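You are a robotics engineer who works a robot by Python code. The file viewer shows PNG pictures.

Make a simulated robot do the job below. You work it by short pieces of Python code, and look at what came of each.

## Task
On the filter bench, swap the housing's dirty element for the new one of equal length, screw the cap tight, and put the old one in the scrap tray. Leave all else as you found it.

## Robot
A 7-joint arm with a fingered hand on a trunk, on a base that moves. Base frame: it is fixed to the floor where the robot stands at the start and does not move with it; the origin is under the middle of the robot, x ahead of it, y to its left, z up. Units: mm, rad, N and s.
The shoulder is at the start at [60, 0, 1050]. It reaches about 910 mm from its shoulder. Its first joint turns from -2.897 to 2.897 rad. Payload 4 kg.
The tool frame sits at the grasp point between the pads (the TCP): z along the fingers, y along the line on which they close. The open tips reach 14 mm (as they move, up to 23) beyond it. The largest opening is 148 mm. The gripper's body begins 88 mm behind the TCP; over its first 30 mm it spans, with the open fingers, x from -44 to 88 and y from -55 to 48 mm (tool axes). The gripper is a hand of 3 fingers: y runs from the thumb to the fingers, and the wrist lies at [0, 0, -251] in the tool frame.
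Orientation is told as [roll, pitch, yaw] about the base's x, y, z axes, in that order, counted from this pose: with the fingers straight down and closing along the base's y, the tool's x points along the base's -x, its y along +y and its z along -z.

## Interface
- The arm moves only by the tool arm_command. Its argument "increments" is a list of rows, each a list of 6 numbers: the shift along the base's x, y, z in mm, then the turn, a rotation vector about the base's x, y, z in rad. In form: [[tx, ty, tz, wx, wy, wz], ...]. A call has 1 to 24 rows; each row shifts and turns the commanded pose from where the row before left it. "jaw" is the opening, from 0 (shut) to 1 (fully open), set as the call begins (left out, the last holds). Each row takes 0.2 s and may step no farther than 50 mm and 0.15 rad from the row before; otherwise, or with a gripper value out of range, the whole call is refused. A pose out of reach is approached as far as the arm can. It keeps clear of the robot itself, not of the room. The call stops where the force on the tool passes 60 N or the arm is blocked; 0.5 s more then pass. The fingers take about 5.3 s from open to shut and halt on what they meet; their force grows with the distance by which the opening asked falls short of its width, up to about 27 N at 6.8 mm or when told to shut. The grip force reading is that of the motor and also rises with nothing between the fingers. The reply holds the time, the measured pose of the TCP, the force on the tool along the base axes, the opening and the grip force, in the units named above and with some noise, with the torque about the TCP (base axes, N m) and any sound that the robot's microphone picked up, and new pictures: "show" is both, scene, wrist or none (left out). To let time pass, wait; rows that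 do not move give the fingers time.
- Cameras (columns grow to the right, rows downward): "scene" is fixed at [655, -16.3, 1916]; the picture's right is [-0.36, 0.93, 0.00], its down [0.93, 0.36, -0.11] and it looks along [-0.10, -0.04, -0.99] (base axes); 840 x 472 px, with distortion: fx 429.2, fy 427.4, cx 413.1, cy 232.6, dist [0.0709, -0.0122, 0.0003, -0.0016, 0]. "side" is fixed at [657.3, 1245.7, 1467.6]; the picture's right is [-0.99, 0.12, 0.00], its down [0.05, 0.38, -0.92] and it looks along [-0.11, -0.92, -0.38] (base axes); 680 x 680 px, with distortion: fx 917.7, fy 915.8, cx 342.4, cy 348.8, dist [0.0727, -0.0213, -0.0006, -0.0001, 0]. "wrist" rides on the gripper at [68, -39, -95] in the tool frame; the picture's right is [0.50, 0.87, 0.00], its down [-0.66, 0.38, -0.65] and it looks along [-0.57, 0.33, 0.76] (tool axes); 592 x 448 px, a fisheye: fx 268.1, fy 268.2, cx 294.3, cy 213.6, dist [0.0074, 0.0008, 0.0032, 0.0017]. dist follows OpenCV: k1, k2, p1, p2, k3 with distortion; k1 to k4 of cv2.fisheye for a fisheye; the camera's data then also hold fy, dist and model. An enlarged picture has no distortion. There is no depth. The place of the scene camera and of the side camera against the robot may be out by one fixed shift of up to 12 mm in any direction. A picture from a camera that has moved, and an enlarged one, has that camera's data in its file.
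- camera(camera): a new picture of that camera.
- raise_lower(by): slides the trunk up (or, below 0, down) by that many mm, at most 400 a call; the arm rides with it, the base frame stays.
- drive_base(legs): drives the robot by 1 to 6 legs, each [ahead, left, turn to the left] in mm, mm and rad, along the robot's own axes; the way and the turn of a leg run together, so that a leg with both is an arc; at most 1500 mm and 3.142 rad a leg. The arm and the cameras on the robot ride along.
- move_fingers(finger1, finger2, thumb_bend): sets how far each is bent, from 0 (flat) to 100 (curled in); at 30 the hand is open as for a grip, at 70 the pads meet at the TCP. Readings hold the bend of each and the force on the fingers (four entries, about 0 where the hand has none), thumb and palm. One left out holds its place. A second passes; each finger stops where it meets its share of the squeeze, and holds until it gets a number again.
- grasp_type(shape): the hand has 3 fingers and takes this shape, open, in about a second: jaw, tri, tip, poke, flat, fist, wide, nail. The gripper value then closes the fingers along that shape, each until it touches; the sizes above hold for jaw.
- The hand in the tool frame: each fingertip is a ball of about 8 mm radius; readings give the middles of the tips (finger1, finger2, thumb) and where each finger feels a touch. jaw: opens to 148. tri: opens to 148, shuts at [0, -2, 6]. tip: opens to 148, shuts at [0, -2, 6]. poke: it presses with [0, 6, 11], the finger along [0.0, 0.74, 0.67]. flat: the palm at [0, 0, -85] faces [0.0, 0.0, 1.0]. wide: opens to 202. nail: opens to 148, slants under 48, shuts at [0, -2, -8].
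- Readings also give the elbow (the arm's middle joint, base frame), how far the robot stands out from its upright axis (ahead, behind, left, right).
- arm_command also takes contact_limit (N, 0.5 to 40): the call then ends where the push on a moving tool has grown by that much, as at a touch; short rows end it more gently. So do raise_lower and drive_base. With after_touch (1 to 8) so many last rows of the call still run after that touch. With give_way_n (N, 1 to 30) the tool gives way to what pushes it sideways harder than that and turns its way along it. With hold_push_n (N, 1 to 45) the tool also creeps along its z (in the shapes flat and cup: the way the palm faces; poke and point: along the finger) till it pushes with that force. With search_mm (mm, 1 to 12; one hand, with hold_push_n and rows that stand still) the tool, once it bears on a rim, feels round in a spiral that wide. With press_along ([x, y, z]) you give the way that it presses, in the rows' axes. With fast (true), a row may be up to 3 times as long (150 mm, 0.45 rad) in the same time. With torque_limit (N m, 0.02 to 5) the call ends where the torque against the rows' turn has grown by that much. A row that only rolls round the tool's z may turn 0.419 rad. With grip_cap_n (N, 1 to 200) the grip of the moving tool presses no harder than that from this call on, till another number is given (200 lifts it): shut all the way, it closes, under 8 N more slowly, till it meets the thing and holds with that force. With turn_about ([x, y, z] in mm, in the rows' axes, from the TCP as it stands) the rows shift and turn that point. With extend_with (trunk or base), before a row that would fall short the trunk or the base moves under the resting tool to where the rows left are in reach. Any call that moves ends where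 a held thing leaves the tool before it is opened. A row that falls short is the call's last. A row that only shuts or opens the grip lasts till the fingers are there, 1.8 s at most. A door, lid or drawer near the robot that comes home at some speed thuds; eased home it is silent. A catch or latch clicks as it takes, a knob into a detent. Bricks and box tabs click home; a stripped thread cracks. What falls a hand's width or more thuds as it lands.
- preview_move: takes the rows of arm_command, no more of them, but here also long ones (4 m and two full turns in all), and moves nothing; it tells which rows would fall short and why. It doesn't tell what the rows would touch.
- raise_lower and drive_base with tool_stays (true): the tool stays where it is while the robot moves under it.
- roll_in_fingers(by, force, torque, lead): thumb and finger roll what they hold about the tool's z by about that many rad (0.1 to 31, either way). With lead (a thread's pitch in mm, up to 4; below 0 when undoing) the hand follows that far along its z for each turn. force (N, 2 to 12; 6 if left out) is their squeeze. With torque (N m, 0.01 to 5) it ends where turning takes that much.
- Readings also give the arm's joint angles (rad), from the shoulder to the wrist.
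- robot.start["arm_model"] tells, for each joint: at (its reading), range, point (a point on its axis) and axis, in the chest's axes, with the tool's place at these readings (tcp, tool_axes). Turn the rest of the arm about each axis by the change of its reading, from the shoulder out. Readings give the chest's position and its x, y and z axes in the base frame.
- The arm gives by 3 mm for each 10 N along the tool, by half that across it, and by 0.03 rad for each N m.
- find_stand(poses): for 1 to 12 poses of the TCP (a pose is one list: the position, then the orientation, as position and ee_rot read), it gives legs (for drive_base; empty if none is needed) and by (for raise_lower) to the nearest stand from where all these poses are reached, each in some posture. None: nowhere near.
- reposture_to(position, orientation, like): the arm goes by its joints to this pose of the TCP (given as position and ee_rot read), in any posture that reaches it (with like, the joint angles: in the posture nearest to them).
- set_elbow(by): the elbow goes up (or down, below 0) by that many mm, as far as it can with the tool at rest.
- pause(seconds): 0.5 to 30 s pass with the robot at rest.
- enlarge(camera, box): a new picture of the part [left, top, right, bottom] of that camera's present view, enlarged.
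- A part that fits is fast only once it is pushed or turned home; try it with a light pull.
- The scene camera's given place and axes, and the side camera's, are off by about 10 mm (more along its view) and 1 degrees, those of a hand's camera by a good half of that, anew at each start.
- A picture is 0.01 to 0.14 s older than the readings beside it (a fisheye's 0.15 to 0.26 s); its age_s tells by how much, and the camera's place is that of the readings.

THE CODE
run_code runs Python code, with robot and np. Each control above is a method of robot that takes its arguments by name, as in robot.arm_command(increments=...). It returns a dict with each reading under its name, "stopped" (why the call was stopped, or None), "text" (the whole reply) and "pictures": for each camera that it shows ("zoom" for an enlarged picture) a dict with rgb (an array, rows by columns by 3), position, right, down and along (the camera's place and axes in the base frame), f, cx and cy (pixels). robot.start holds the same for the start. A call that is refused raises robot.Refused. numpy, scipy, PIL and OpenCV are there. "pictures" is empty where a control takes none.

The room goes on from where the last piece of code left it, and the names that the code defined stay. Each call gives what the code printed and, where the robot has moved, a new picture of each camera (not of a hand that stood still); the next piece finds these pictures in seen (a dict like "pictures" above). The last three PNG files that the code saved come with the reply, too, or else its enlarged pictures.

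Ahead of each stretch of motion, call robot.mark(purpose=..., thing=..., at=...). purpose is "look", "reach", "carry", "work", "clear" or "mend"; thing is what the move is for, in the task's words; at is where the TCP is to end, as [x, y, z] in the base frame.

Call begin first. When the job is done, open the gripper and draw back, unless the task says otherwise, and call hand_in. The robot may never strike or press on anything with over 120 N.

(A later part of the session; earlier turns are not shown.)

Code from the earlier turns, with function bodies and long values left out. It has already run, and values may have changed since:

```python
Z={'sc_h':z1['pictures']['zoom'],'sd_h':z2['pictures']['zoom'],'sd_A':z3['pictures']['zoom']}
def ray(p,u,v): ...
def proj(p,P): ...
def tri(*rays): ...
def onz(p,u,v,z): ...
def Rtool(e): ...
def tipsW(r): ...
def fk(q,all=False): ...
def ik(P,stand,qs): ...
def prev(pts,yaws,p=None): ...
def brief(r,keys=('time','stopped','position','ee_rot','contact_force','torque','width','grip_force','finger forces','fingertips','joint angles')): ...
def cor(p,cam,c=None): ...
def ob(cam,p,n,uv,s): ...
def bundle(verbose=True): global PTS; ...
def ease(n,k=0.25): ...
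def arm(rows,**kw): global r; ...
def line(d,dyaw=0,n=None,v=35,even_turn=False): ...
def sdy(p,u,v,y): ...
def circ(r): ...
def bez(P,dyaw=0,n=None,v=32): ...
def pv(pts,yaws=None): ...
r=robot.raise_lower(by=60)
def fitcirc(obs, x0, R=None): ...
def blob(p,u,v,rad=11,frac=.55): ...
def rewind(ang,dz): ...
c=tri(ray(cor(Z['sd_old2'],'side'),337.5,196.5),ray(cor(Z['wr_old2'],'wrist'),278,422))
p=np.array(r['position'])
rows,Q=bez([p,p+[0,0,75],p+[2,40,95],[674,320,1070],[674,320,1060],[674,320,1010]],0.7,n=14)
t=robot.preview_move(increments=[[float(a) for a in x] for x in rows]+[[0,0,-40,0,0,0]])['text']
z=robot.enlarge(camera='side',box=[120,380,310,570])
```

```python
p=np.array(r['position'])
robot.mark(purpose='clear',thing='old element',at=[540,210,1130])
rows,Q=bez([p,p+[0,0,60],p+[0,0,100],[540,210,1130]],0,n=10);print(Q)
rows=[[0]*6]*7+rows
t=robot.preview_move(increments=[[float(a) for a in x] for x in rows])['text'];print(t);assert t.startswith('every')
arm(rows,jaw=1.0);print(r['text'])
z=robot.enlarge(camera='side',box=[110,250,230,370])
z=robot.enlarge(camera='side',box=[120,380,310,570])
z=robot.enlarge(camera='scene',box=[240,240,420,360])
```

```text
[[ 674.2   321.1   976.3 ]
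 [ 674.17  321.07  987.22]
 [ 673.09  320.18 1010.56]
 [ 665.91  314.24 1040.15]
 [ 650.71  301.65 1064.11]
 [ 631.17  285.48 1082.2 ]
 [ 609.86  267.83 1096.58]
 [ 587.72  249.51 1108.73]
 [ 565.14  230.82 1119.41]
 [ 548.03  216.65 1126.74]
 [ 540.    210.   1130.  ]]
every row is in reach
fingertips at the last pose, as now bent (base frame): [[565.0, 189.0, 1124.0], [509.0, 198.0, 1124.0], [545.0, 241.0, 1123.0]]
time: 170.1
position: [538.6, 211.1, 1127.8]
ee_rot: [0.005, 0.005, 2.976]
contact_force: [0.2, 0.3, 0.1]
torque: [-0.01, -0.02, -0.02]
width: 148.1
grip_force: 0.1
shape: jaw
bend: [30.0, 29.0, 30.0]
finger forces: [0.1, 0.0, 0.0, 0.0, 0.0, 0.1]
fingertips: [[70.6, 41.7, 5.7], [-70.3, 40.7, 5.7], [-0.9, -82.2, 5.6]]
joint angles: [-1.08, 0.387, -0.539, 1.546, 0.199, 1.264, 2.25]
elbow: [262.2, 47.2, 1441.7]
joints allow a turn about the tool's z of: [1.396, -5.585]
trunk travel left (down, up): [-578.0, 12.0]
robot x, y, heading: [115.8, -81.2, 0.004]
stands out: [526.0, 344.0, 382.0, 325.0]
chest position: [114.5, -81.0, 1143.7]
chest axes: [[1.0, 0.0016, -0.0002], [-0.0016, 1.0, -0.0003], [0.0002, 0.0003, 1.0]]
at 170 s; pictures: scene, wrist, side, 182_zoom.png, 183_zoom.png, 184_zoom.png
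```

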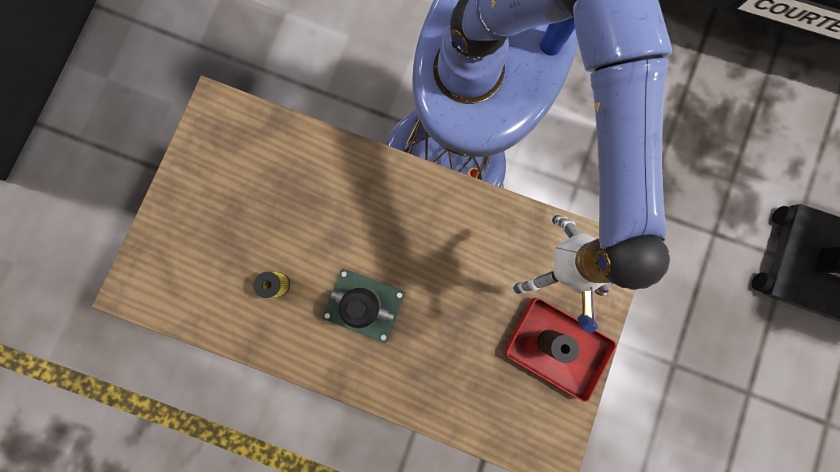

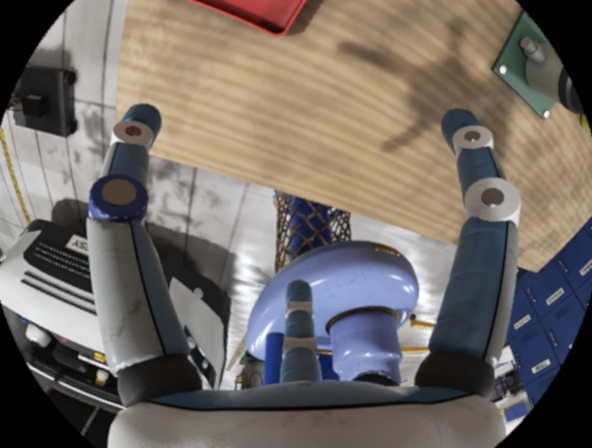

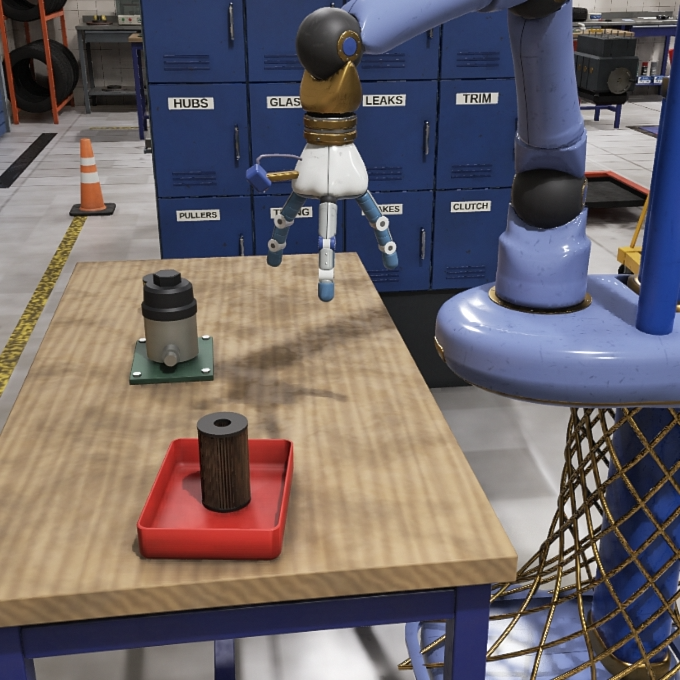

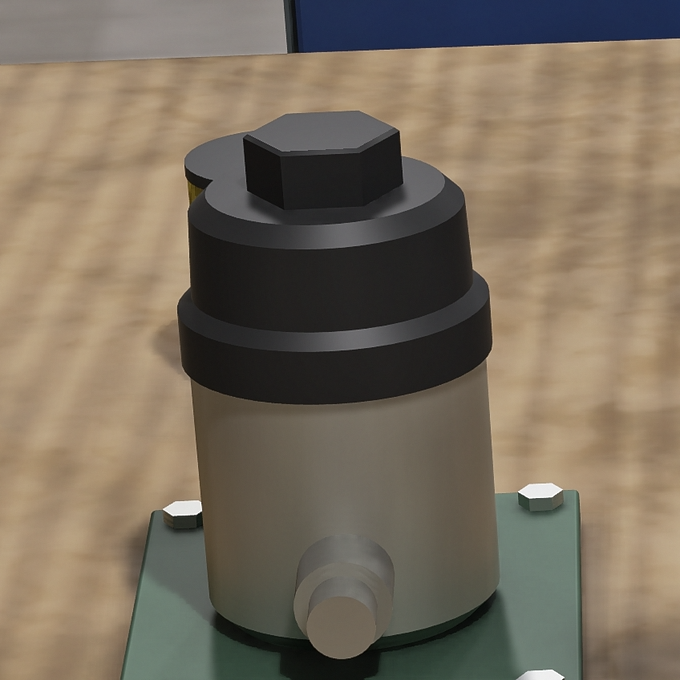

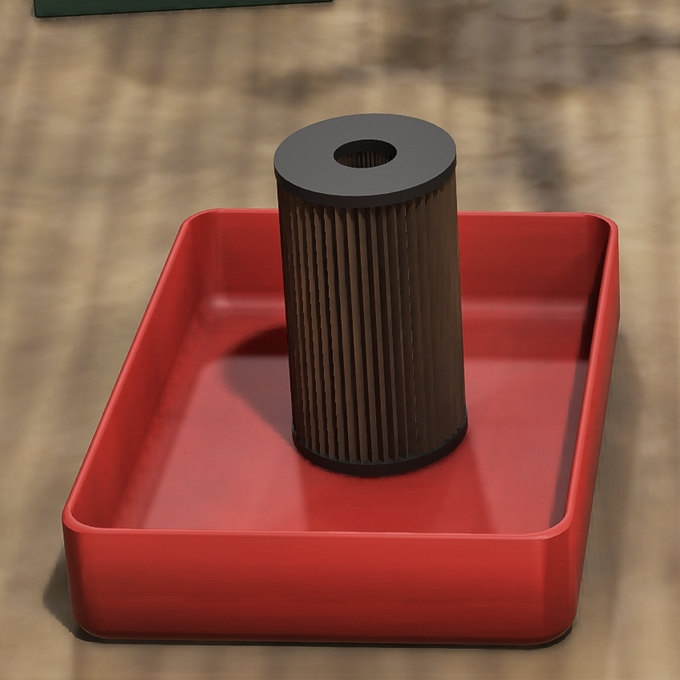

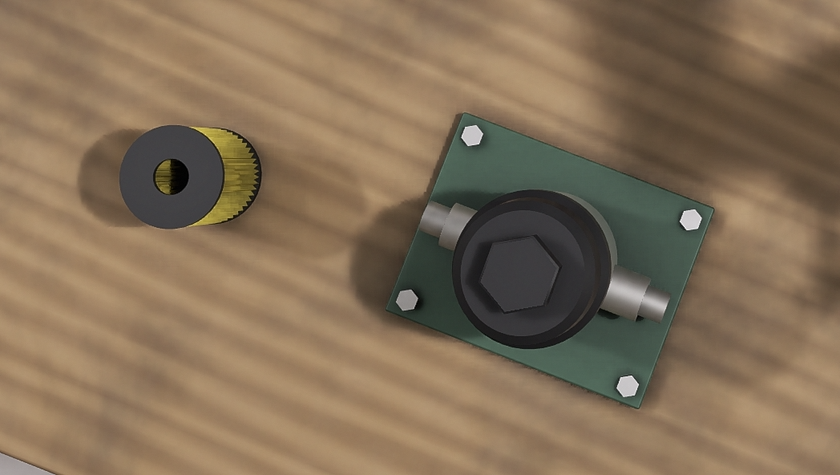

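Request:
hand_in()

```text
Handed in.
```

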